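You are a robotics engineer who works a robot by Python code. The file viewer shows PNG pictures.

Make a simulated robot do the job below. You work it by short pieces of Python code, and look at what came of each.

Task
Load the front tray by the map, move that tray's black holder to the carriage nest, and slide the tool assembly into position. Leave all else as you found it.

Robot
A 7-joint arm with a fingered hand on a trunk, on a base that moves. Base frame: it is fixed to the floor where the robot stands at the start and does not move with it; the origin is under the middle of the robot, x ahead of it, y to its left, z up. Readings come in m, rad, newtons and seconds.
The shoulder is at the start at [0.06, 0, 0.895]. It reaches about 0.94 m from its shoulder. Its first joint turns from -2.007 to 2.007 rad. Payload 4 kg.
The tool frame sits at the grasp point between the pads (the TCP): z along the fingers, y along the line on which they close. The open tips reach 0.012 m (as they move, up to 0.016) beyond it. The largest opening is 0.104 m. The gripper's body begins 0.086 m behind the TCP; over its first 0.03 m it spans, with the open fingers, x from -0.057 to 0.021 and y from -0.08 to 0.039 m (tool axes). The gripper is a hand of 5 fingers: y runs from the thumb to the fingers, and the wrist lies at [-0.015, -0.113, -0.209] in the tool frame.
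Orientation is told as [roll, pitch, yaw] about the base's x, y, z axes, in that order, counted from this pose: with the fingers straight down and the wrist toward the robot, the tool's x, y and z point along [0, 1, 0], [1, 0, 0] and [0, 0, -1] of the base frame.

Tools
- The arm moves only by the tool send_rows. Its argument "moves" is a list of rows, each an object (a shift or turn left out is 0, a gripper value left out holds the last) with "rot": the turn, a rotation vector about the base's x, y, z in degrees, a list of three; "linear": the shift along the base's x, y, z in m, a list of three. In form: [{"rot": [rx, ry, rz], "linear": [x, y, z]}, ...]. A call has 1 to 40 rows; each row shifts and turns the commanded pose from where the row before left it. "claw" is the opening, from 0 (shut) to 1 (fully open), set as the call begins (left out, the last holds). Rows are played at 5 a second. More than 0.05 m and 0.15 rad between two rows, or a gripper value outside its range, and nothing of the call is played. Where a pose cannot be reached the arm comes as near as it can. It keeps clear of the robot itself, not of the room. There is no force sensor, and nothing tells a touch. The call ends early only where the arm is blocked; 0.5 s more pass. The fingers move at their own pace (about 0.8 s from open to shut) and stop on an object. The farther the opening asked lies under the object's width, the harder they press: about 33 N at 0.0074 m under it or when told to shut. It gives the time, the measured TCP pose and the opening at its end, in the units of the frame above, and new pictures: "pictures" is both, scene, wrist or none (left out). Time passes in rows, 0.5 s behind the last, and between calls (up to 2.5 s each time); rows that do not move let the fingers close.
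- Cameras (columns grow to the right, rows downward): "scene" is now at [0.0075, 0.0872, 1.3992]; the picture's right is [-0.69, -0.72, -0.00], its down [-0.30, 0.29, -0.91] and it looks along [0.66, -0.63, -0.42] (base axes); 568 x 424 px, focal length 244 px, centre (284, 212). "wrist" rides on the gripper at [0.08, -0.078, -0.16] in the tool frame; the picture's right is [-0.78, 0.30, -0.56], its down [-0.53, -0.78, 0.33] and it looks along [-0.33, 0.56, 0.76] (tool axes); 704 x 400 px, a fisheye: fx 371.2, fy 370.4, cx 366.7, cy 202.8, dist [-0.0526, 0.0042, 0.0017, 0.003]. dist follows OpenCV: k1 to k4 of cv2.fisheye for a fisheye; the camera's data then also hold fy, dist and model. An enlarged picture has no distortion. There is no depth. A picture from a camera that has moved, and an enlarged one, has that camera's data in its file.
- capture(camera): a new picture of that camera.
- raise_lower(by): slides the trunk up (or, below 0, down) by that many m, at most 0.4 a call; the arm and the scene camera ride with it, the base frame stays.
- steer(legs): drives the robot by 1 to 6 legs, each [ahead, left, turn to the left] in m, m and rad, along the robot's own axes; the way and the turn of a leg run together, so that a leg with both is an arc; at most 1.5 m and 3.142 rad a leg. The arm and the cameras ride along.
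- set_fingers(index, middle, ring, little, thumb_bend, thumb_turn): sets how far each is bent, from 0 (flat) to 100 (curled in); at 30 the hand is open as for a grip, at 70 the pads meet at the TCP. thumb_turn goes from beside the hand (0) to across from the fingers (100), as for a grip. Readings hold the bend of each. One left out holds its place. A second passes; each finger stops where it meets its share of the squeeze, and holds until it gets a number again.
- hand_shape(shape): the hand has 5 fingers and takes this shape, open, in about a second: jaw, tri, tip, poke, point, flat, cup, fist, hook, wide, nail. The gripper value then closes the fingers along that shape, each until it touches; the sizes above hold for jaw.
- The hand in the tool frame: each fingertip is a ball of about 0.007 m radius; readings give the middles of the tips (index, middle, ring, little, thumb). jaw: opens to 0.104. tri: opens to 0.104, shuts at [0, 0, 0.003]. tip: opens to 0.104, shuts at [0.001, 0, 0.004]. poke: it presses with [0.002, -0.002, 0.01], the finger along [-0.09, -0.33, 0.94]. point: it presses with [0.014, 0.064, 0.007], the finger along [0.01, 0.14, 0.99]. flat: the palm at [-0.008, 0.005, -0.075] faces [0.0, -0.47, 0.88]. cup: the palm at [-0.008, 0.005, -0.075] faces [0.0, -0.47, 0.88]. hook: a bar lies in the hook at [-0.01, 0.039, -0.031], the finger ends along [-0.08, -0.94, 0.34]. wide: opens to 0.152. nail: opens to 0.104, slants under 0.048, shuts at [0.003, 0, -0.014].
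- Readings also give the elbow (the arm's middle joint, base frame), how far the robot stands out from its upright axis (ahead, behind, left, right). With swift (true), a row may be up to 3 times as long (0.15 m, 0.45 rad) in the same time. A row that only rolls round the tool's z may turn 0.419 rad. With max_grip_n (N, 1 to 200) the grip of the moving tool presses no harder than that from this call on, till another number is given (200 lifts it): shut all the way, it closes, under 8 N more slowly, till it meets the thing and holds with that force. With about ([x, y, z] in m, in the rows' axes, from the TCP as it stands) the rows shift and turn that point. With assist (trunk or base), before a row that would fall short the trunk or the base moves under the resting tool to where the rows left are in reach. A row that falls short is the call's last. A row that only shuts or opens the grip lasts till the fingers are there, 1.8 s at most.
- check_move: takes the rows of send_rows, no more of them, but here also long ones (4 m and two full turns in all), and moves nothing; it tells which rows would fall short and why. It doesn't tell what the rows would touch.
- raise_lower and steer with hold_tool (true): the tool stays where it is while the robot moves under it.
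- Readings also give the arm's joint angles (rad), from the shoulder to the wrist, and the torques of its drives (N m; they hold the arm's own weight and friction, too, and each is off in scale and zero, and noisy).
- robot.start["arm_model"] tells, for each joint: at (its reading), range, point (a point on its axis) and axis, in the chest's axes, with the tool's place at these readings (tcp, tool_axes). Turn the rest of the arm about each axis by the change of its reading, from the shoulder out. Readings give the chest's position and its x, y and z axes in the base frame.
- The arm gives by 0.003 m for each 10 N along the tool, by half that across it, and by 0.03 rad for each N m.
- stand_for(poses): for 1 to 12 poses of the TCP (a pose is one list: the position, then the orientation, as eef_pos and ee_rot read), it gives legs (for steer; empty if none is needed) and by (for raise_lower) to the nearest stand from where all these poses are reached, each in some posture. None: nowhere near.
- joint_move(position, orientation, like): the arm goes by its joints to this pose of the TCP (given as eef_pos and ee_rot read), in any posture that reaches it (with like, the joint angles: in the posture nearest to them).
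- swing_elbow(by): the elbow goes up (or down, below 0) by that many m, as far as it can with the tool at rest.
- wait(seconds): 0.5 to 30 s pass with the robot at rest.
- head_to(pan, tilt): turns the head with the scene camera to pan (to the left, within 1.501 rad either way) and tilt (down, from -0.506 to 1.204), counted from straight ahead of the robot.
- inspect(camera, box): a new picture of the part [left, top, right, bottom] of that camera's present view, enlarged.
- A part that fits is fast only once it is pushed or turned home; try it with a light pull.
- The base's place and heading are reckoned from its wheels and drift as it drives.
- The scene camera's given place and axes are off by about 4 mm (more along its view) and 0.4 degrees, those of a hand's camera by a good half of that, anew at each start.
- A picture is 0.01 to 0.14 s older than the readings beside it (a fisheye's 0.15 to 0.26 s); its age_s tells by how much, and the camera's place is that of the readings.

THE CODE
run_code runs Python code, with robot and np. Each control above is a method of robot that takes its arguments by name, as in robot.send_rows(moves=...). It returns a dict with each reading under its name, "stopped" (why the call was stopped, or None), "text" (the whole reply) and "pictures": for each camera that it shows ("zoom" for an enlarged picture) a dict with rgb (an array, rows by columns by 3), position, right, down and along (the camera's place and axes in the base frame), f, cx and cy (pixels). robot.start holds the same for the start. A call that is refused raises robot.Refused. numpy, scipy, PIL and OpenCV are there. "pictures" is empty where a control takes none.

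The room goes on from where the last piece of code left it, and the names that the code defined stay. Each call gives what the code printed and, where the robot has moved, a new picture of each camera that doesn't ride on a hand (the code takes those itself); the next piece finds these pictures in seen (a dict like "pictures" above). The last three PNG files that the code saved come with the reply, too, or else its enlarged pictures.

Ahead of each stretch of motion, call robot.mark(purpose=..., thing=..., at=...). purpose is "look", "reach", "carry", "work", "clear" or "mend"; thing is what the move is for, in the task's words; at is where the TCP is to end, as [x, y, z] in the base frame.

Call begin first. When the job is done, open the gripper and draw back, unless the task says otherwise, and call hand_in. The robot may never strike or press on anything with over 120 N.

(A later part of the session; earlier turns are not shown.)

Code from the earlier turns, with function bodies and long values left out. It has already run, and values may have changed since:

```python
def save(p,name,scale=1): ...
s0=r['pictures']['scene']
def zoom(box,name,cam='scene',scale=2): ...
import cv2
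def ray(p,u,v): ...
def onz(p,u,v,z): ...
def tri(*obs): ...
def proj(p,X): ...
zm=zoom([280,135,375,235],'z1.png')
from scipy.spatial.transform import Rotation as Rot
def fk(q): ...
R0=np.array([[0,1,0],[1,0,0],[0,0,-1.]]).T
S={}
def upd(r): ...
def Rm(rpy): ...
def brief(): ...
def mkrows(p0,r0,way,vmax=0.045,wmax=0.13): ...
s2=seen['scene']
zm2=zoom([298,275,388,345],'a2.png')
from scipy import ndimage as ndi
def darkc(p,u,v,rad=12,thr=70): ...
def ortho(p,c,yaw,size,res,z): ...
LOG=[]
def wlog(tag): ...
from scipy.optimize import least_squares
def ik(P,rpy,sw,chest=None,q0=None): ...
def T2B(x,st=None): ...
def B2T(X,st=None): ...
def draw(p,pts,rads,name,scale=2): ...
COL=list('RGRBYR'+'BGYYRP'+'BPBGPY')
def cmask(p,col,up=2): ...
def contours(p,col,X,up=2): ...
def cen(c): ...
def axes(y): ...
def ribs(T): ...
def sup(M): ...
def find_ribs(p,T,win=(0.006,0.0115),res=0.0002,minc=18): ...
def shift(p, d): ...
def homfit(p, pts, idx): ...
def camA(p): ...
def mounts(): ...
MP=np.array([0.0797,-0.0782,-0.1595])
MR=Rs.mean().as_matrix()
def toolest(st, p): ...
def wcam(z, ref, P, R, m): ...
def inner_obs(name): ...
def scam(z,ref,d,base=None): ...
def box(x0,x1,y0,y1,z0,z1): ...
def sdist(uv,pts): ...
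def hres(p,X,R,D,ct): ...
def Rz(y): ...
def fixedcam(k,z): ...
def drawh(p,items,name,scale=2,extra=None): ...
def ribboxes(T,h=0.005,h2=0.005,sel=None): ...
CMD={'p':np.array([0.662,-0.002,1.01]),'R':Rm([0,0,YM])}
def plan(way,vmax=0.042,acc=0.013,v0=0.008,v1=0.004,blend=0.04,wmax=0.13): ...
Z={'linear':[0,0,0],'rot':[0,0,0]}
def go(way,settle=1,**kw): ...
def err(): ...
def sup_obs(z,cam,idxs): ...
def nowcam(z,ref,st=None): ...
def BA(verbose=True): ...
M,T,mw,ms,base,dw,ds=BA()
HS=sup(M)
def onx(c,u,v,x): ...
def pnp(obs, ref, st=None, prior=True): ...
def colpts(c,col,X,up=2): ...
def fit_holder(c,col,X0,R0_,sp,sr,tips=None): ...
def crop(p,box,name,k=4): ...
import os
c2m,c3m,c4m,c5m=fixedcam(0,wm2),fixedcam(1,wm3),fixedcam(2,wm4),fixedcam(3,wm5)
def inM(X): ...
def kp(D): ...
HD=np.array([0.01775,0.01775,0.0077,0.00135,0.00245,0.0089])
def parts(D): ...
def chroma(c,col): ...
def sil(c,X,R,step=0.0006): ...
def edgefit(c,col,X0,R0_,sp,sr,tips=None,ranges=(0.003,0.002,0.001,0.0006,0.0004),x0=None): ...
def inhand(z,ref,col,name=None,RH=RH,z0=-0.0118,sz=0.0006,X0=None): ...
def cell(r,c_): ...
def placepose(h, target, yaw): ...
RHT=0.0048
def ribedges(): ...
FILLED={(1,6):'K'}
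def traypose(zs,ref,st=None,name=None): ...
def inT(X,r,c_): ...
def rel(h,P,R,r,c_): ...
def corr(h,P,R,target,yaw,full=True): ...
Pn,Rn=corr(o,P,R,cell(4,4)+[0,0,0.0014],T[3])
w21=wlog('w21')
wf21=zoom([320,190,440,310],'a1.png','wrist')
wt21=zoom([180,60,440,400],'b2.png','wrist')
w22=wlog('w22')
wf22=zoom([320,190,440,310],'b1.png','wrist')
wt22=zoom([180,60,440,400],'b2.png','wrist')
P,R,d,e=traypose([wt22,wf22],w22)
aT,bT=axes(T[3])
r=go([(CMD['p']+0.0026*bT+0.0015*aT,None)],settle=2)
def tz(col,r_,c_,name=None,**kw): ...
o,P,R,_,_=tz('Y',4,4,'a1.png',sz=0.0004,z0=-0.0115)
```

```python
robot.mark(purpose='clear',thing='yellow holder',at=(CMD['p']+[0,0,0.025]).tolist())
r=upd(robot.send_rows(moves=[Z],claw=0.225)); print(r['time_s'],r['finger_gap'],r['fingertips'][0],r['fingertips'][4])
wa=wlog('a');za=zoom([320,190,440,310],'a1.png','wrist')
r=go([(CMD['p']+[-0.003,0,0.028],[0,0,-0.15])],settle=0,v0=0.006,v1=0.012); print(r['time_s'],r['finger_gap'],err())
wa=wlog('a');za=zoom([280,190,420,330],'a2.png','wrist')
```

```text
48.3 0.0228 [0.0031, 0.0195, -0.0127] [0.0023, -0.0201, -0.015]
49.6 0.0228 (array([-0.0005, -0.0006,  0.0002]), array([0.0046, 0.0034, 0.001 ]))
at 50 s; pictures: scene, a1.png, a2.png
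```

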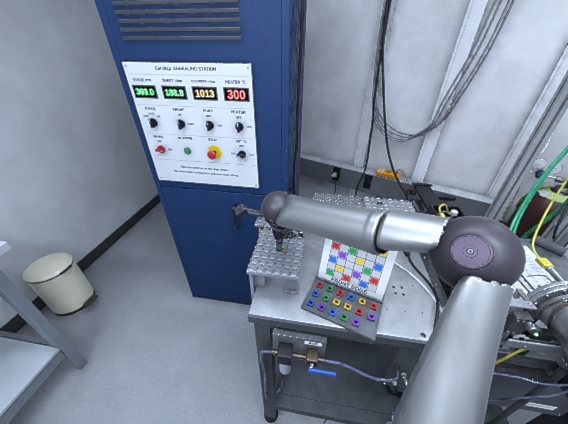

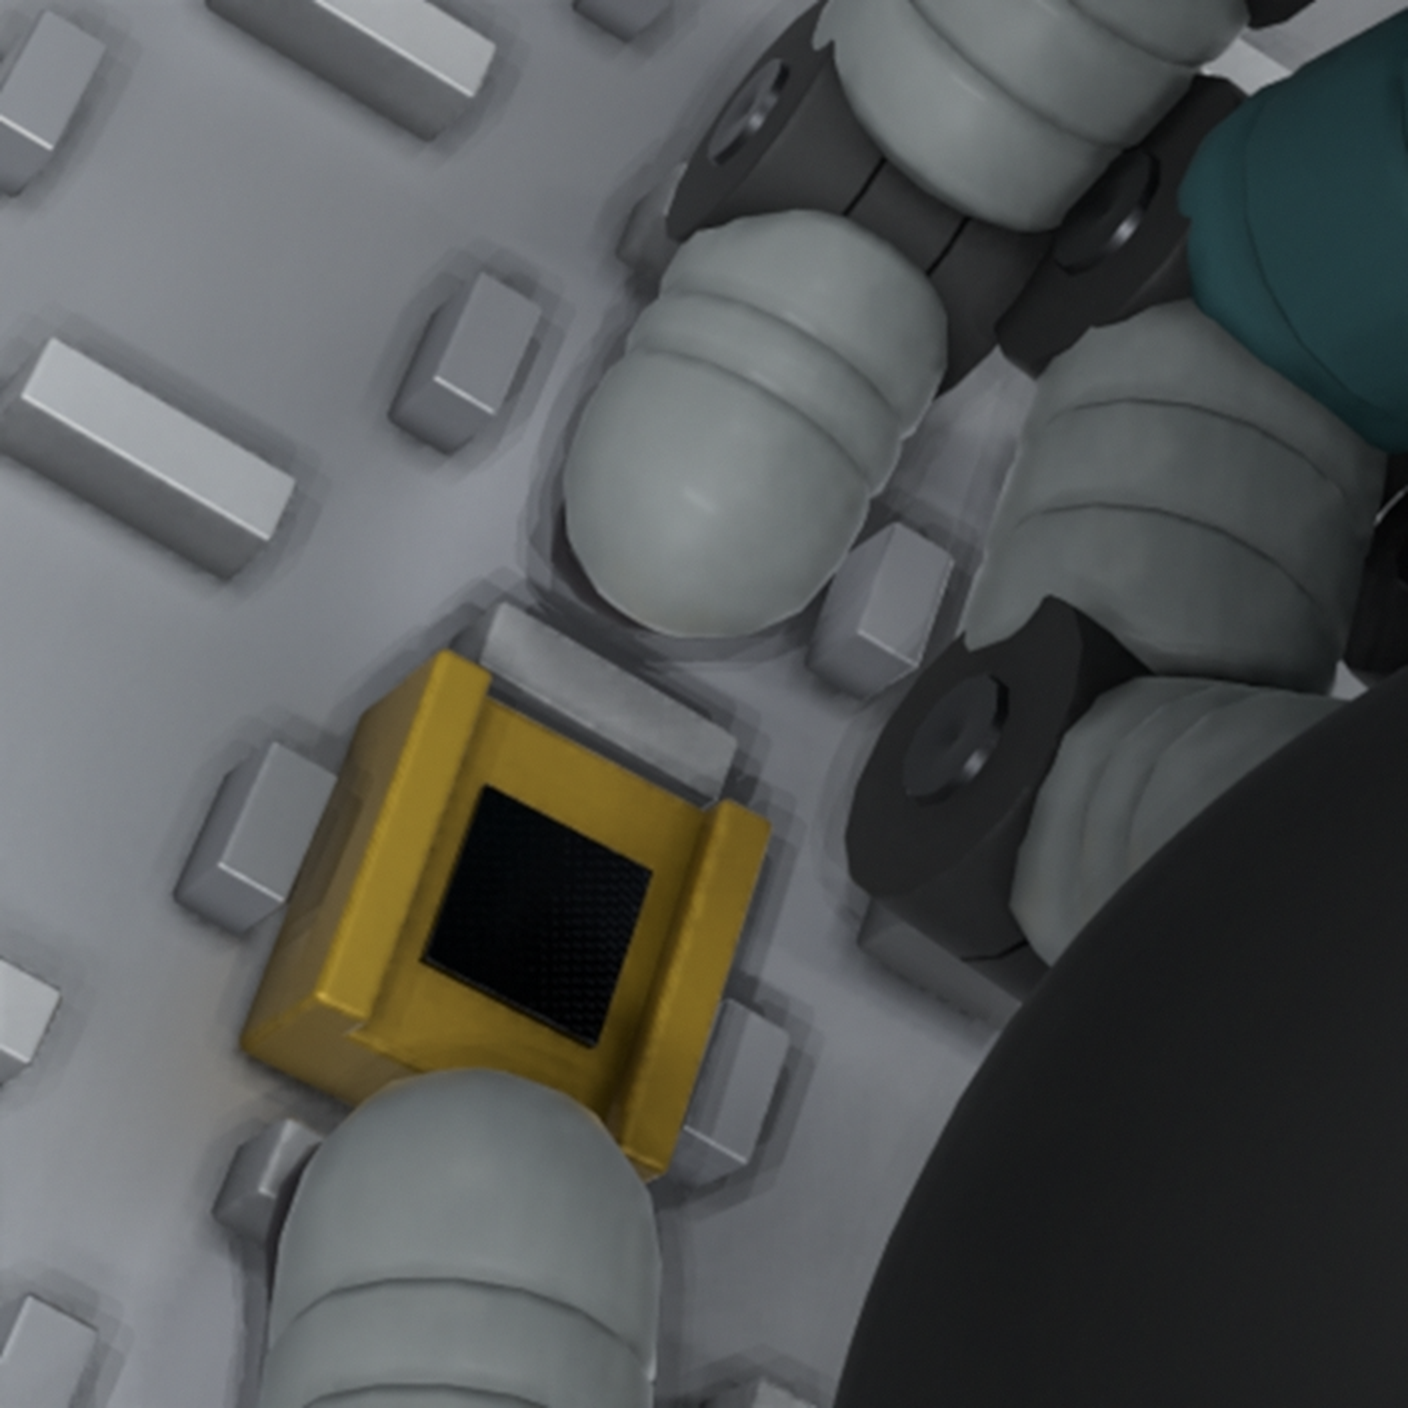

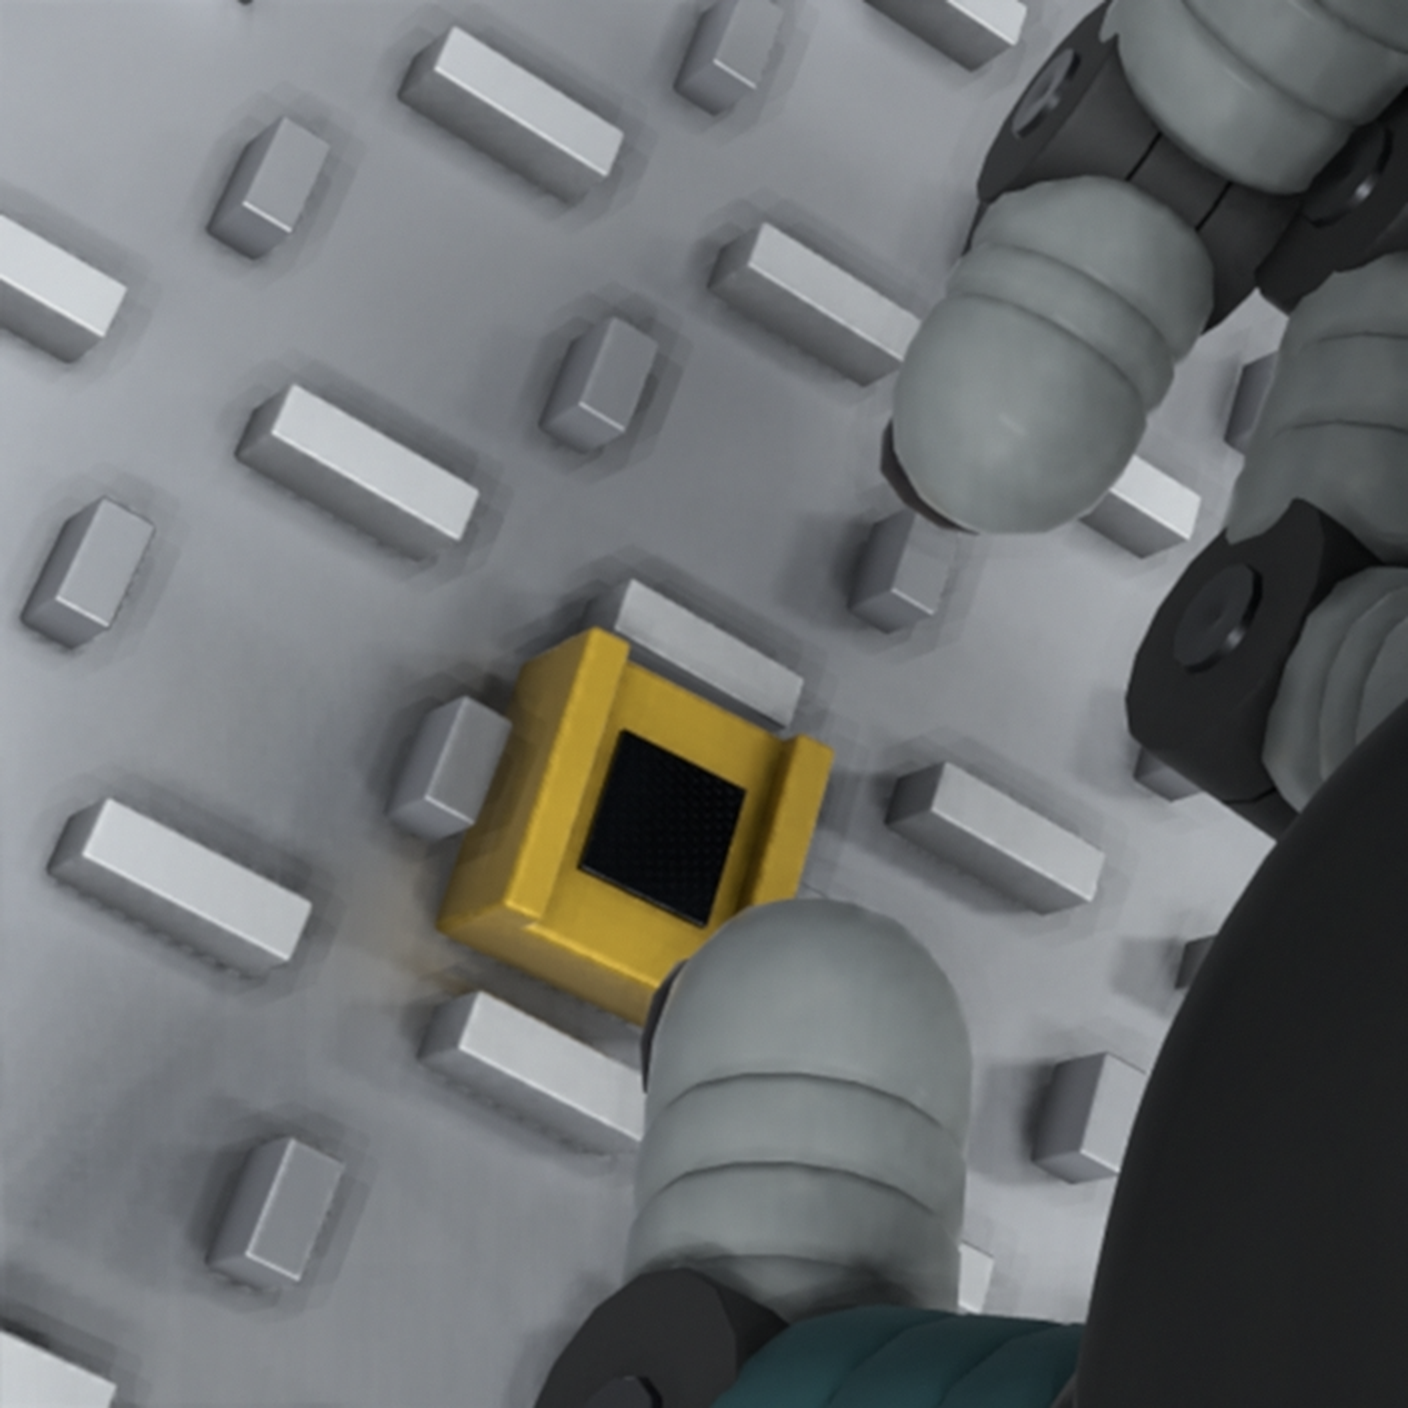

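```python
FILLED[(4,4)]='Y'
MAP=['--Y-P-','-B-R-Y','R-G---','-P-Y-B','B---G-','-Y-P-R','G-R-B-']
MC=[(r_,c_,MAP[r_][c_]) for r_ in range(7) for c_ in range(6) if MAP[r_][c_]!='-']
def mapgeo(x):
    a,b=axes(x[3]);u=np.cos(x[4])*np.array([0,0,1.])+np.sin(x[4])*a
    return np.array([x[:3]+(2.5-c_)*x[5]*b+(6.5-r_)*x[6]*u for r_,c_,_ in MC]),b,u
def map_obs(c,x):
    X,b,u=mapgeo(x);o={};h,w_=c['rgb'].shape[:2];lab={}
    for k,(r_,c_,col) in enumerate(MC):
        sq=proj(c,X[k]+0.011*np.array([b+u,b-u,-b-u,-b+u])).astype(np.float32)
        if (X[k]-c['position'])@c['along']<0.03 or sq.min()<12 or sq[:,0].max()>w_-12 or sq[:,1].max()>h-12: continue
        if col not in lab:
            ch=chroma(c,col);lab[col]=ndi.label(ch**2-8>{'R':55,'G':28,'B':45,'Y':55,'P':25}[col])[0]
        uv=proj(c,X[k]);l=lab[col][int(uv[1]),int(uv[0])]
        if not l: continue
        yy_,xx_=np.nonzero(lab[col]==l);ratio=len(xx_)/cv2.contourArea(sq)
        o[k]=(np.array([xx_.mean(),yy_.mean()])+uv-cen(sq),ratio)
    if not o: return {}
    med=np.median([v[1] for v in o.values()])
    return {k:v[0] for k,v in o.items() if abs(v[1]/med-1)<0.06 and 0.75<v[1]<1.3}
MG=np.array([0.7924,0.0246,0.9346,M[3],0.255,0.0259,0.0235])
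mv=[c2m,c3m,c4m,c5m,scam(zm,s0,ms+ds[0],base),scam(zm2,s2,ms+ds[2])]
for it in range(3):
    ob=[map_obs(c,MG) for c in mv]
    s=least_squares(lambda x:np.concatenate([(proj(c,mapgeo(x)[0][list(o)])-np.array(list(o.values()))).ravel() for c,o in zip(mv,ob) if o]),MG,x_scale=0.001,loss='soft_l1');MG=s.x
    print([len(o) for o in ob],MG,s.fun.std())
HP={i:(HS[i].copy(),M[3]) for i in range(17)}; MOVED={11}
def zq(box): return robot.inspect(camera='wrist',box=box)['pictures']['zoom']
def suppose(w_,boxes=([70,0,400,340],)):
    obs=[]
    for bx in boxes:
        z=zq(bx);c=nowcam(z,w_);o=sup_obs(z,c,[i for i in HP if i not in MOVED]);m=map_obs(c,MG)
        X=[HS[i] for i in o]+[mapgeo(MG)[0][k] for k in m];uv=list(o.values())+list(m.values())
        if X: obs.append((z,np.array(X),np.array(uv)))
    P,R,d,e=pnp(obs,w_);return P,R,(sum(len(o[1]) for o in obs),round(float(e),2))
def graspR(yaw,pitch=-4,roll=6): return Rz(yaw)@Rot.from_euler('xy',[roll,pitch],degrees=True).as_matrix()@R0
XH=np.array([0.002,-0.0008,-0.0109])
NAME={'R':'red','G':'green','B':'blue','Y':'yellow','P':'purple','K':'black'}
def look_sup(i,name=None):
    w_=wlog('s');P,R,e=suppose(w_);zf=zq([320,190,440,310]);c=wcam(zf,w_,P,R,mw)
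    tips=P+np.array(S['fingertips'])[[0,4]]@R.T
    f_=edgefit(c,COL[i],HP[i][0],Rz(HP[i][1]),[0.002,0.002,1e-5],[1e-4,1e-4,0.15],tips)
    xh=(f_[0]-P)@R
    print(' true-cmd',(P-CMD['p'])*1000,e,'| holder moved',(f_[0]-HP[i][0])[:2]*1000,round(np.degrees(f_[2][2]),1),f_[3],'| in tool',xh*1000,'tips',S['fingertips'][0],S['fingertips'][4])
    if name: drawh(c,[f_[:2]],name,1)
    return P,R,f_,xh
def approach(i,dz=0.0,bias=np.zeros(3)):
    X,yaw=HP[i];R=graspR(yaw);G=X-R@XH+bias+[0,0,dz]
    robot.mark(purpose='reach',thing=NAME[COL[i]]+' holder',at=G.tolist())
    p=CMD['p'];way=[]
    if p[2]<1.02: way.append(([p[0]-0.002,p[1],1.028],None,0.015))
    over=np.array([G[0]-0.008,G[1],1.025 if G[1]>0.07 else 0.99])
    if G[1]<0.1: way.append(([0.74,0.165,1.03],graspR(-0.33),0.06))
    way+=[(over,R,0.05),(G+[0,0,0.02],R,0.01),(G,R)]
    r=go(way,settle=2,claw=0.235,v1=0.003);print('t',r['time_s'],'gap',r['finger_gap'],r['joint torques'])
approach(16,dz=0.0005)
P,R,f_,xh=look_sup(16,'a1.png')
```

```text
[7, 6, 5, 3, 13, 1] [ 0.7922  0.0251  0.9343 -0.4374  0.245   0.026   0.0242] 0.12116950045513651
[7, 5, 5, 3, 13, 1] [ 0.7922  0.0251  0.9342 -0.4372  0.2449  0.026   0.0242] 0.10624403444777936
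[7, 5, 5, 3, 13, 1] [ 0.7922  0.0251  0.9342 -0.4372  0.2449  0.026   0.0242] 0.10624250317086945
t 53.5 gap 0.0236 [-0.32, -6.56, 1.52, -6.56, -1.07, 0.25, 0.08]
 true-cmd [-0.2654  0.0667  0.435 ] (8, 0.11) | holder moved [-0.0831 -0.2735] 0.1 (225, 271, 0.046) | in tool [ 1.632  -0.5691 -9.9809] tips [0.0026, 0.0197, -0.0131] [0.0023, -0.0201, -0.015]
at 53 s; pictures: scene, a1.png
```

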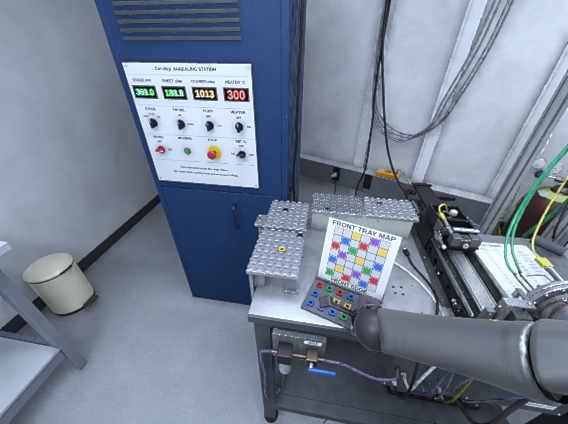

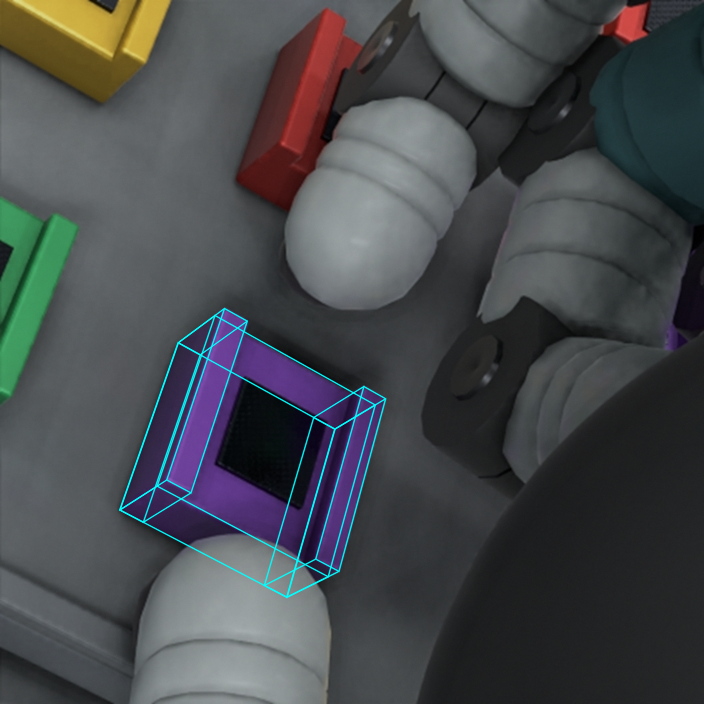

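```python
w_=LOG[-1][2];zf=zq([340,160,440,260]);c=wcam(zf,w_,P,R,mw);drawh(c,[(HS[10],Rz(M[3]))],'a1.png',1)
def close():
    r=upd(robot.send_rows(moves=[Z],claw=0.0,max_grip_n=GRIP)); print(' closed t',r['time_s'],r['finger_gap'],r['fingertips'][0],r['fingertips'][4],r['bend'])
GRIP=5
close()
w_=wlog('c');zf=zq([320,190,440,310]);h=inhand(zf,w_,'P','a2.png',z0=xh[2],sz=0.0004);print(h[0]*1000,np.degrees(h[2]),h[3])
robot.mark(purpose='carry',thing='purple holder',at=(cell(6,4)-[0,0,0.004]).tolist())
r=go([(CMD['p']+[0,0,0.018],None)],settle=0,v0=0.005,acc=0.003,v1=0.008,vmax=0.008); print(r['time_s'],r['fingertips'][0],r['fingertips'][4],r['finger_gap'],r['bend'])
w_=wlog('c');zf=zq([320,190,440,310]);h=inhand(zf,w_,'P','a3.png',z0=xh[2],sz=0.0004);print(h[0]*1000,np.degrees(h[2]),h[3])
```

```text
closed t 54.9 0.0123 [0.003, 0.0128, -0.0132] [0.0028, -0.0158, -0.0145] [73.0, 97.0, 99.0, 99.0, 50.0, 100.0]
[  1.0913  -0.5361 -10.4896] [ 3.4226 -6.7857  1.5485] (177, 271, 0.06)
55.9 [0.003, 0.0128, -0.0132] [0.0031, -0.0164, -0.0127] 0.0118 [73.0, 99.0, 100.0, 100.0, 50.0, 100.0]
[  1.4668  -1.3236 -10.2885] [ 1.8248 -7.9117  1.141 ] (180, 271, 0.036)
at 56 s; pictures: scene, a1.png, a2.png, a3.png
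```

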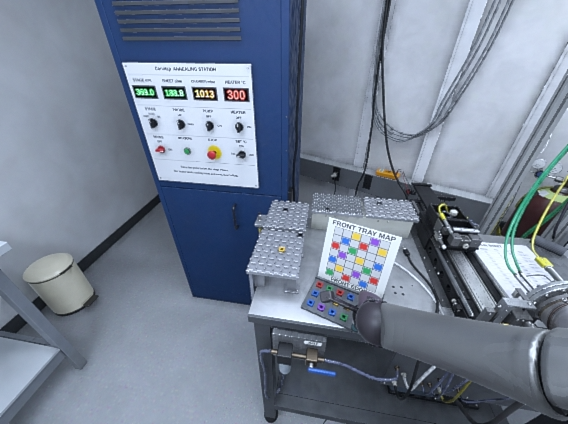

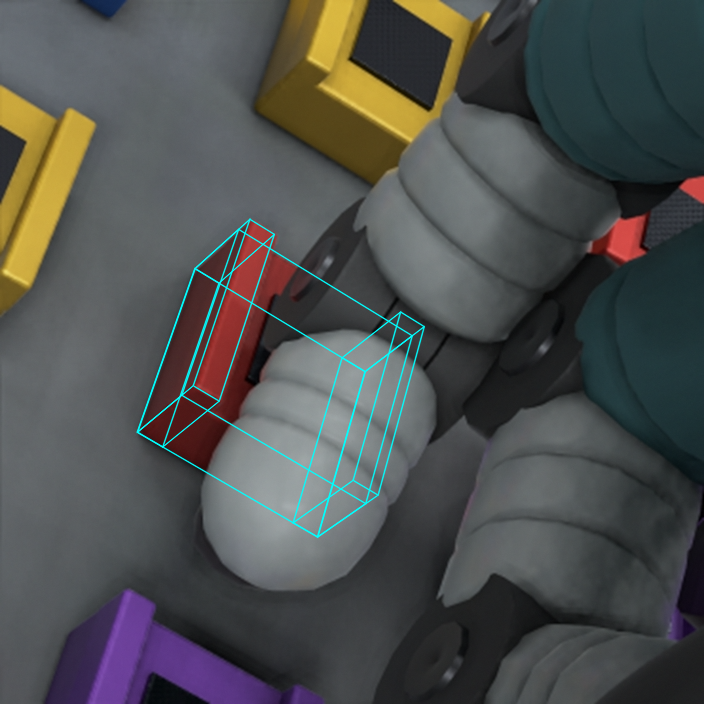

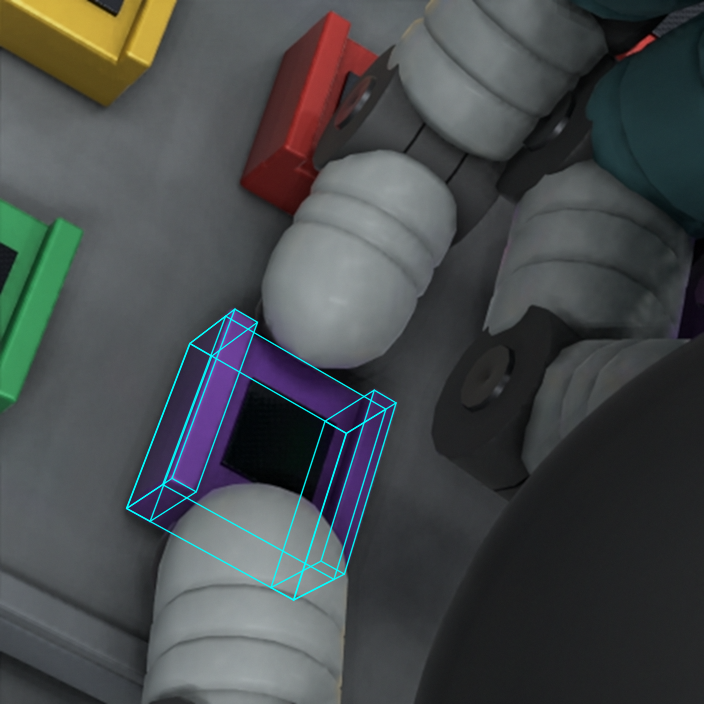

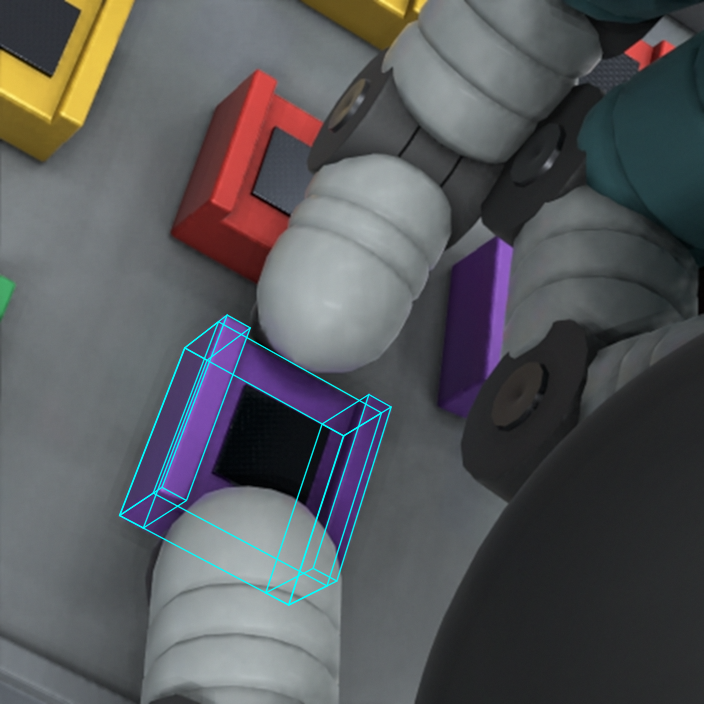

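```python
TB=np.array([0.0003,-0.0007,0.0006])  # settled offset of the arm over the tray, true minus commanded
def carry(i,rc,h,lift=False,hov=0.0062):
    Pp,Rp=placepose(h,cell(*rc)+[0,0,hov],T[3]);Pp=Pp-TB
    robot.mark(purpose='carry',thing=NAME[COL[i]]+' holder',at=(Pp-[0,0,0.004]).tolist())
    p=CMD['p'];way=[]
    if lift: way.append((p+[0,0,0.025],None,0.012))
    if p[1]<0.1: way+=[([p[0]-0.006,p[1]+0.01,1.0],None,0.05),([0.74,0.165,1.032],graspR(-0.3),0.06)]
    else: way+=[([p[0]-0.008,p[1],1.032],None,0.025)]
    way+=[(Pp+[0,0,0.028],Rp,0.025),(Pp,Rp)]
    r=go(way,settle=2,v0=0.005 if lift else 0.008,v1=0.003,acc=0.010);print('t',r['time_s'],'gap',r['finger_gap'],r['fingertips'][0],r['fingertips'][4],r['bend'])
carry(16,(6,4),h); del HP[16]
h,P,R,_,_=tz('P',6,4,'a1.png',z0=h[0][2],sz=0.0004)
```

```text
t 59.6 gap 0.0117 [0.003, 0.0128, -0.0132] [0.0031, -0.0164, -0.0127] [74.0, 99.0, 100.0, 100.0, 50.0, 100.0]
 hand [  1.6588  -1.46   -10.4615] [  1.4 -10.3   1. ] (178, 271, 0.035) | true-cmd [ 2.4695 -0.0607 -0.0536] true-read [ 1.7034 -0.6954  0.1707] (668, 0.15) | rel [1.98 0.9  5.75] [-2.6 -0.4  0.1]
at 60 s; pictures: scene, a1.png
```

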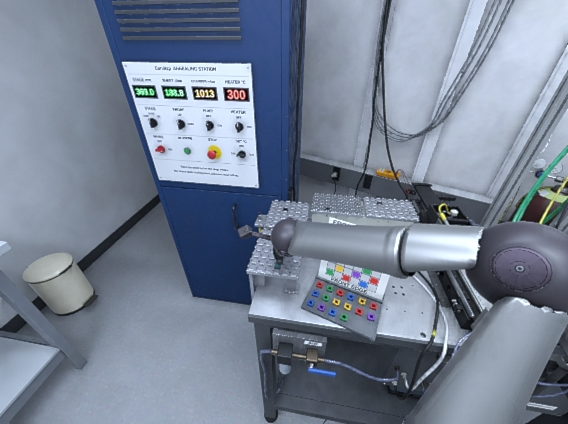

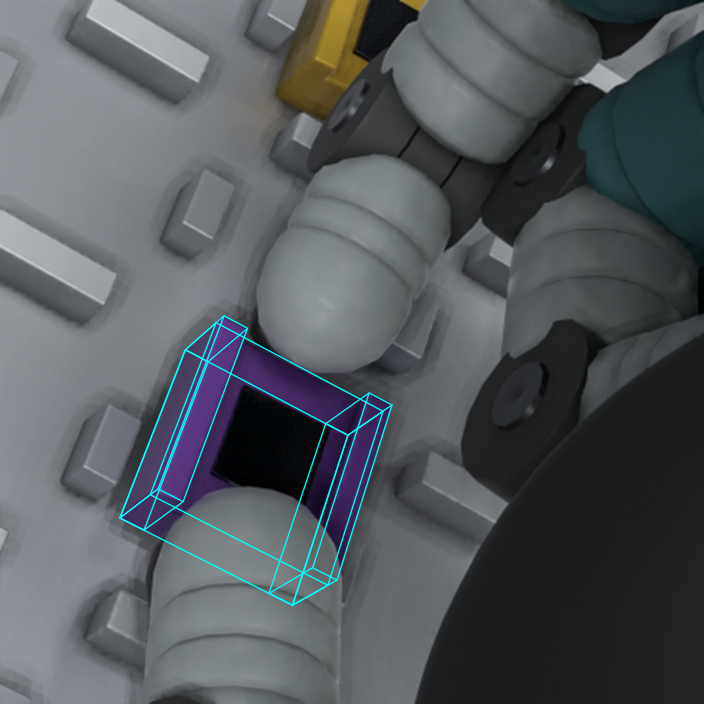

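```python
r=go([(CMD['p']-0.001*aT-0.0004*bT+[0,0,-0.004],None)],settle=1,v0=0.003,v1=0.002); print(r['time_s'],r['finger_gap'],r['joint torques'])
h,P,R,_,_=tz('P',6,4,'a1.png',z0=h[0][2],sz=0.0004)
```

```text
60.2 0.0117 [-0.27, -12.96, 3.01, -8.22, -1.16, -0.26, 0.03]
 hand [  1.7357  -1.5382 -10.608 ] [  1.6 -10.2   1. ] (176, 271, 0.037) | true-cmd [ 1.9343 -0.4585  2.3791] true-read [0.2275 0.1296 1.5033] (678, 0.135) | rel [0.4  0.1  4.33] [-2.6 -0.1  0.1]
at 60 s; pictures: scene, a1.png
```

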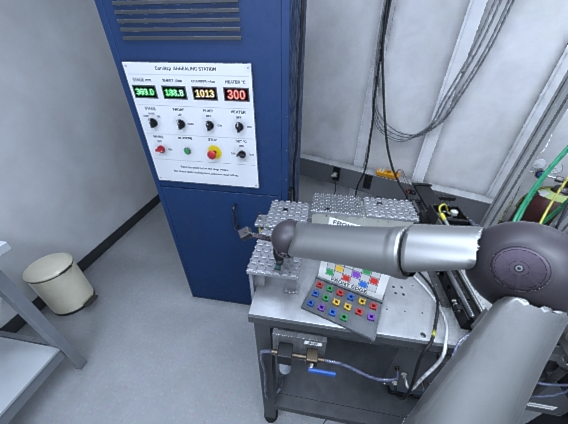

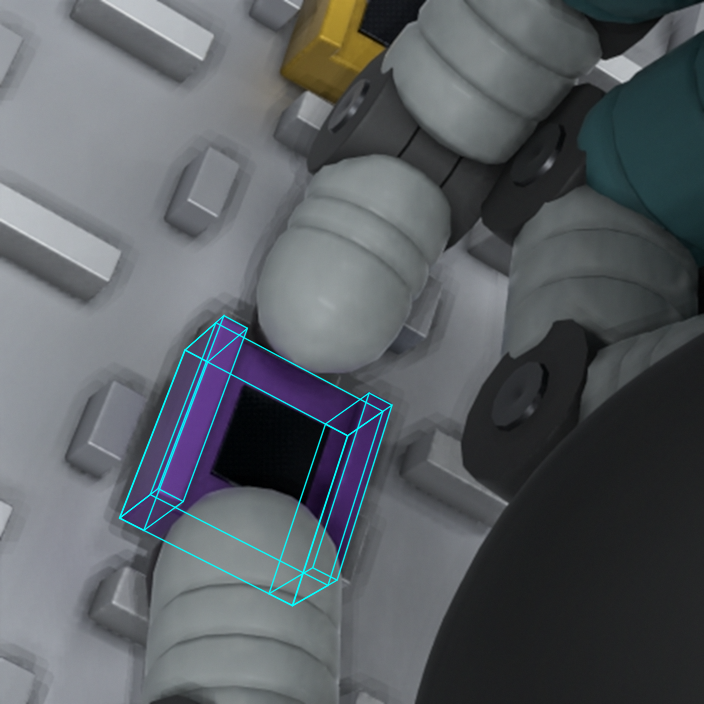

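```python
def seat(col,rc,w_,P,R,zf,name=None):
    c=wcam(zf,w_,P,R,mw);tips=P+np.array(S['fingertips'])[[0,4]]@R.T
    X0=cell(*rc)+[0,0,-RHT+HD[2]]
    f_=edgefit(c,col,X0,Rz(T[3]),[0.002,0.0015,0.0004],[0.15,0.15,0.15],tips)
    if f_ is None: print(' seat: not found');return None
    print(' seat',rc,(inT(f_[0],*rc)-[0,0,(HD[2]-RHT)*1000]).round(1),'tilt',np.degrees(f_[2]).round(1),f_[3])
    if name: drawh(c,[f_[:2]],name,1)
    return f_
def release(i,rc,name=None):
    robot.mark(purpose='clear',thing=NAME[COL[i]]+' holder',at=(CMD['p']+[0,0,0.028]).tolist())
    r=upd(robot.send_rows(moves=[Z],claw=0.235));FILLED[rc]=COL[i]
    w_=wlog('r');zf=zq([320,190,440,310]);P,R,d,e=traypose([zq([180,60,440,400]),zf],w_)
    print(' released t',r['time_s'],r['finger_gap'],'true-cmd',(P-CMD['p'])*1000,e)
    f_=seat(COL[i],rc,w_,P,R,zf,name)
    return f_ is not None and np.abs(f_[2][:2]).max()<0.1
ok=release(16,(6,4),'a1.png')
if ok:
    approach(15)
    P,R,f_,xh=look_sup(15,'a2.png')
```

```text
released t 61.6 0.0248 true-cmd [ 1.7292 -0.4464  1.2902] (683, 0.149)
 seat (6, 4) [ 1.2 -0.2  0.4] tilt [-12.3   2.5  -2.8] (216, 272, 0.078)
at 62 s; pictures: scene, a1.png
```

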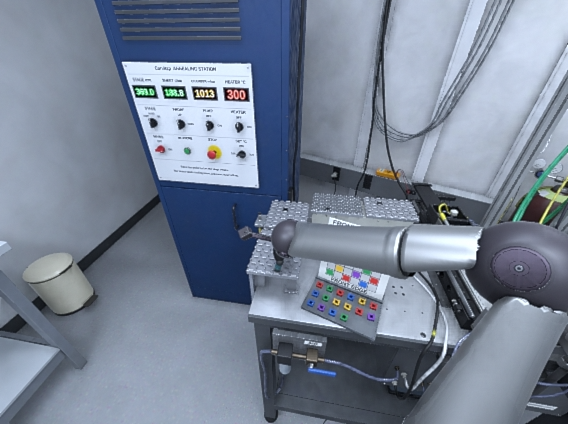

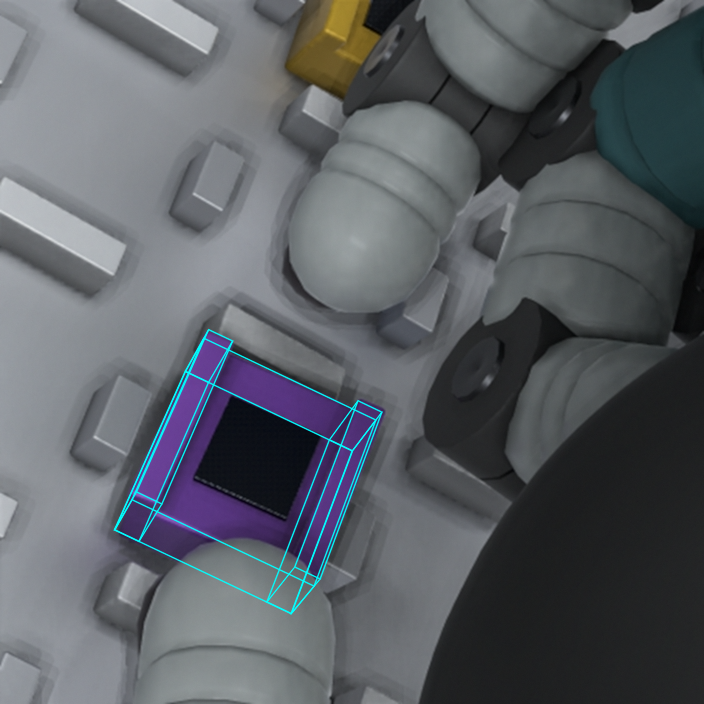

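```python
w_=wlog('r');zf=zq([320,190,440,310]);P,R,d,e=traypose([zq([180,60,440,400]),zf],w_)
zz=zq([325,230,405,310]);c=wcam(zz,w_,P,R,mw)
f_=edgefit(c,'P',cell(6,4)+[0,0,-RHT+HD[2]+0.002],Rz(T[3]),[0.002,0.0015,0.002],[0.25,0.15,0.15],P+np.array(S['fingertips'])[[0,4]]@R.T,ranges=(0.003,0.002,0.001,0.001,0.0006,0.0004,0.0004))
print(inT(f_[0],6,4),np.degrees(f_[2]),f_[3]); print([inT(f_[0]+f_[1]@v,6,4).round(1) for v in box(-.00887,.00887,-.00887,.00887,-0.0077,0)[::2]])
save(zz,'a1.png',2)
drawh(c,[f_[:2]],'a2.png',2,extra=ribboxes(T,RHT,RHT,sel=lambda i,j:5<=i<=6 and 3<=j<=4))
zs=zoom([262,245,302,280],'a3.png')
```

```text
[-0.1     0.7514  5.9279] [-13.2764   4.0144  -3.8376] (212, 272, 0.042)
[array([-9.9, -9. ,  0.9]), array([-8.8,  8.2, -3.4]), array([  7.8, -10.3,   0.3]), array([ 8.9,  6.9, -3.9])]
at 62 s; pictures: a1.png, a2.png, a3.png
```

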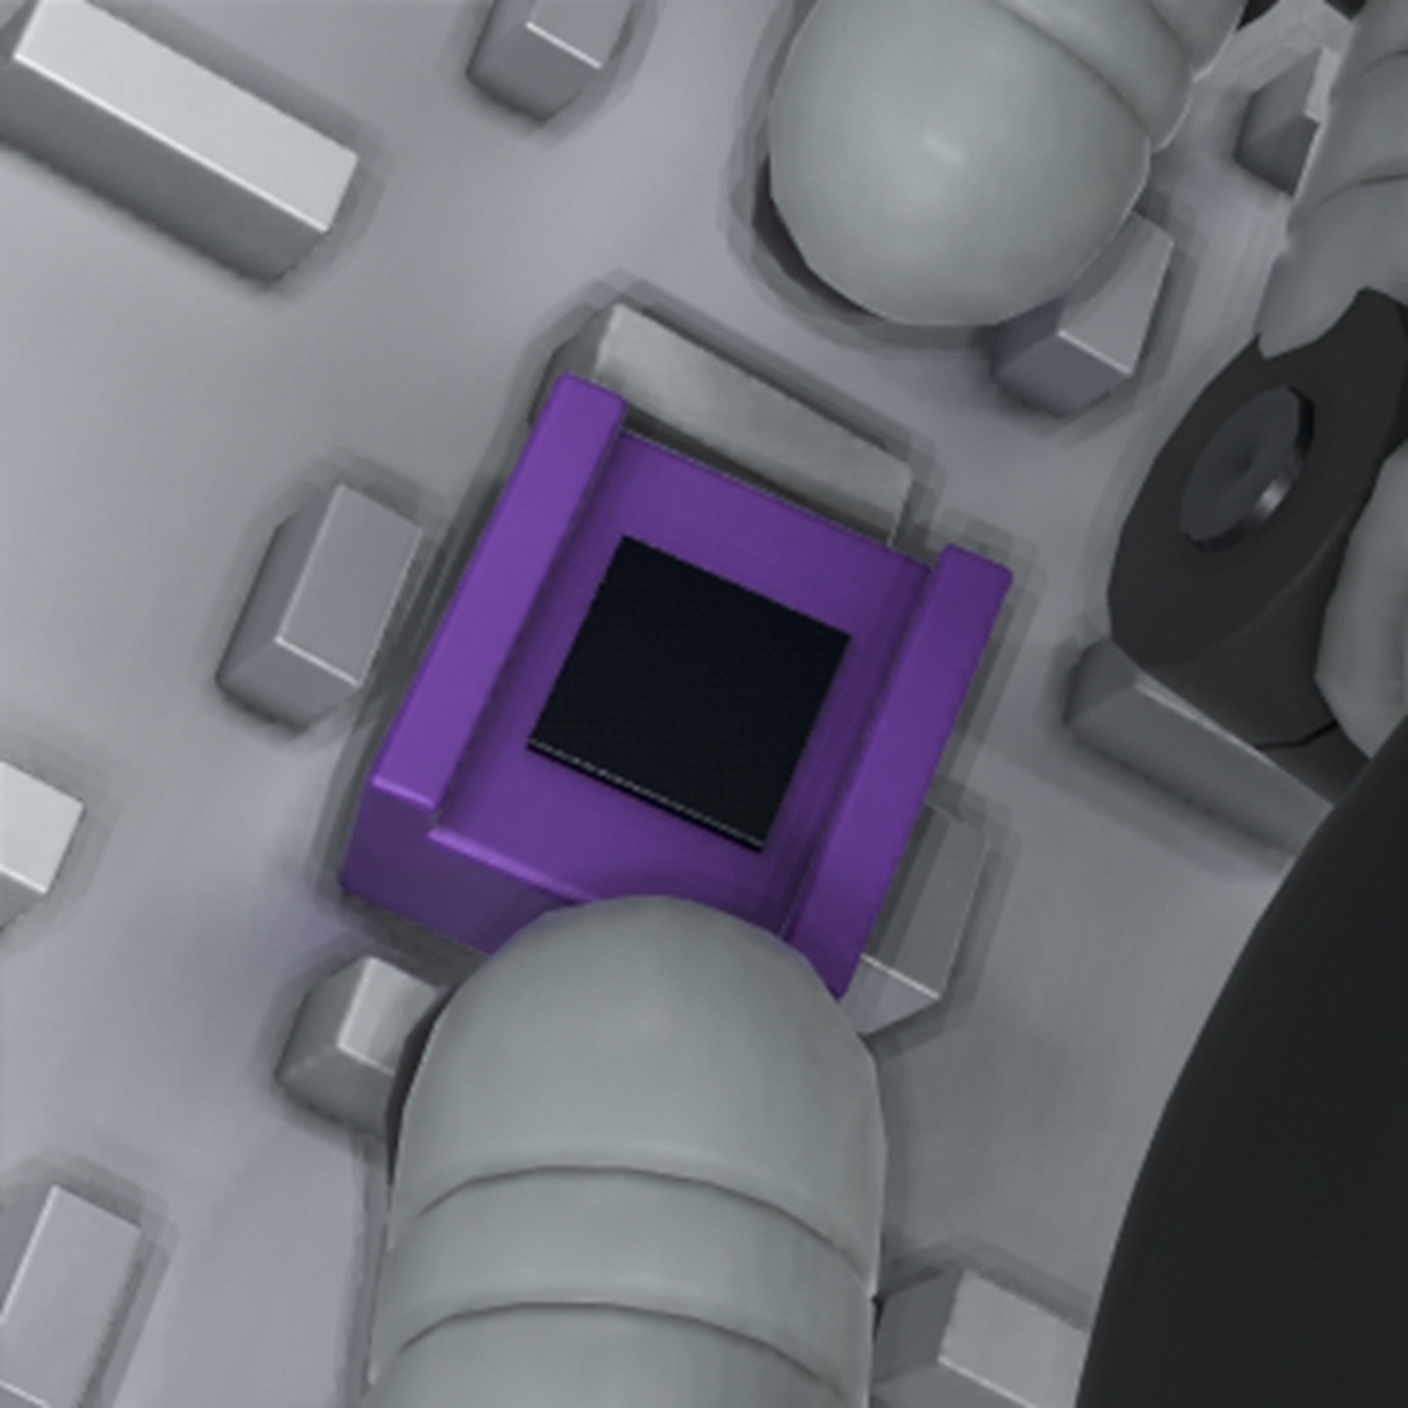

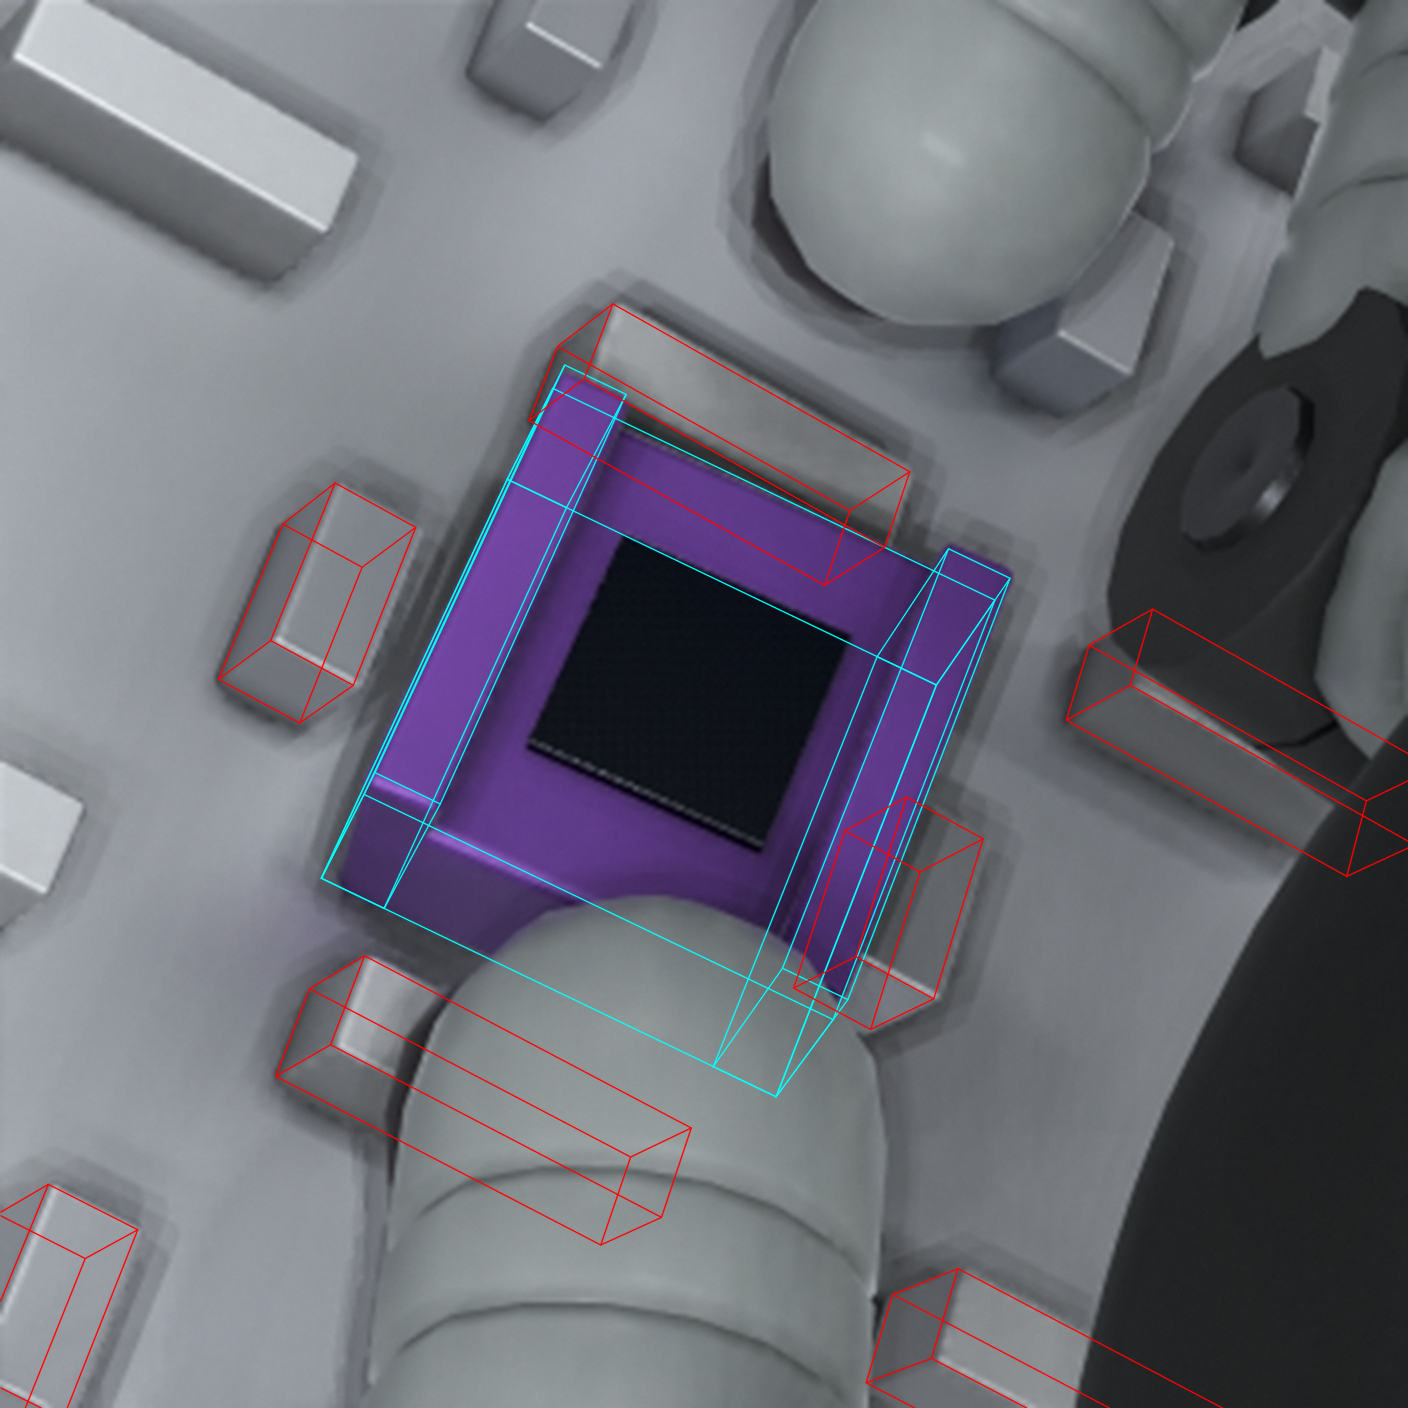

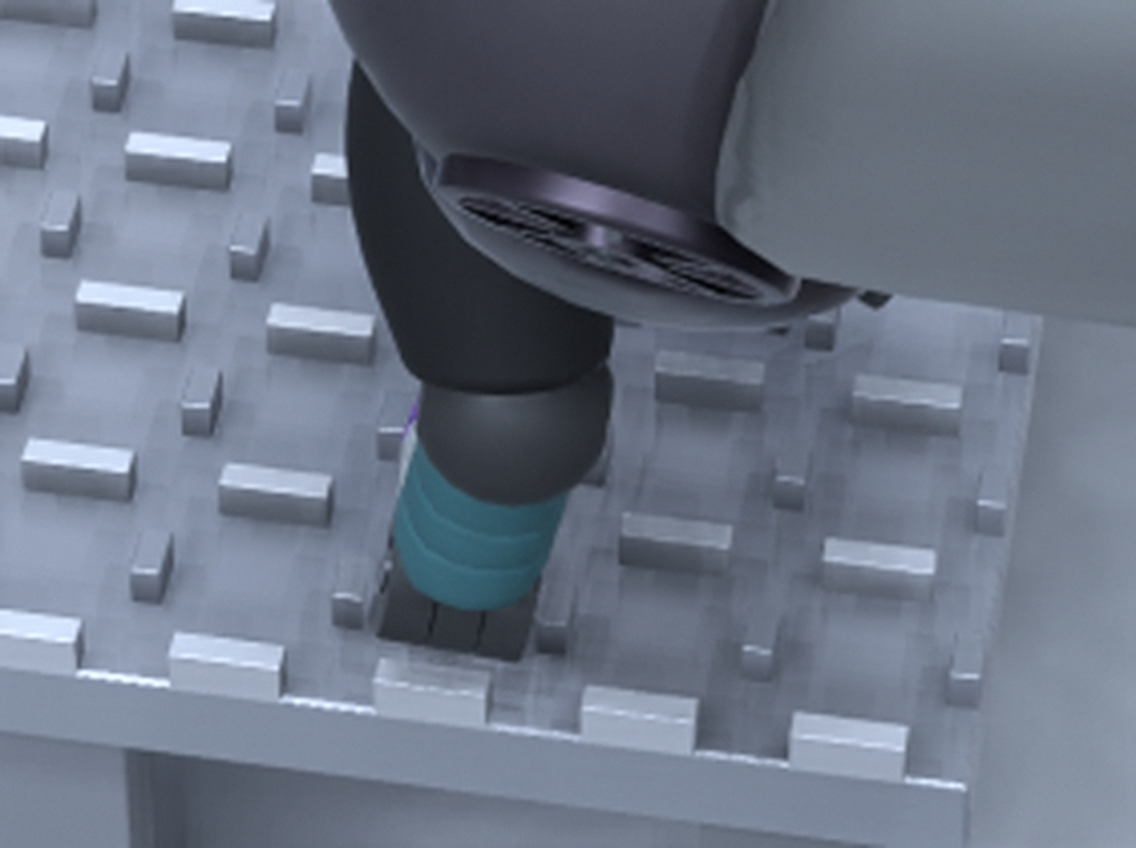

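```python
robot.mark(purpose='mend',thing='purple holder',at=(CMD['p']+0.0025*bT-[0,0,0.002]).tolist())
r=go([(CMD['p']+[0,0,-0.0015],None)],settle=0)
close()
w_=wlog('r');zf=zq([320,190,440,310]);P,R,d,e=traypose([zq([180,60,440,400]),zf],w_);print((P-CMD['p'])*1000,P)
r=go([(CMD['p']+0.0026*bT+[0,0,-0.0005],None)],settle=2); print(r['time_s'],r['joint torques'])
h,P,R,_,_=tz('P',6,4,'a1.png',z0=-0.0095,sz=0.001)
```

```text
closed t 63.6 0.0119 [0.0029, 0.0129, -0.0136] [0.0038, -0.0167, -0.0151] [73.0, 96.0, 98.0, 99.0, 50.0, 100.0]
[ 0.8192 -0.1553  1.1137] [0.8035 0.2419 0.9983]
64.3 [-1.31, -13.03, 3.22, -8.32, -1.01, -0.4, 0.09]
 hand [ 1.6115 -0.9361 -9.1109] [  1.8 -23.9   1.1] (175, 274, 0.045) | true-cmd [ 1.3732 -1.6103  1.0607] true-read [ 0.4782 -1.941   0.3849] (659, 0.149) | rel [ 0.62  0.52 -0.29] [-16.2   0.   -0.2]
at 64 s; pictures: scene, a1.png
```

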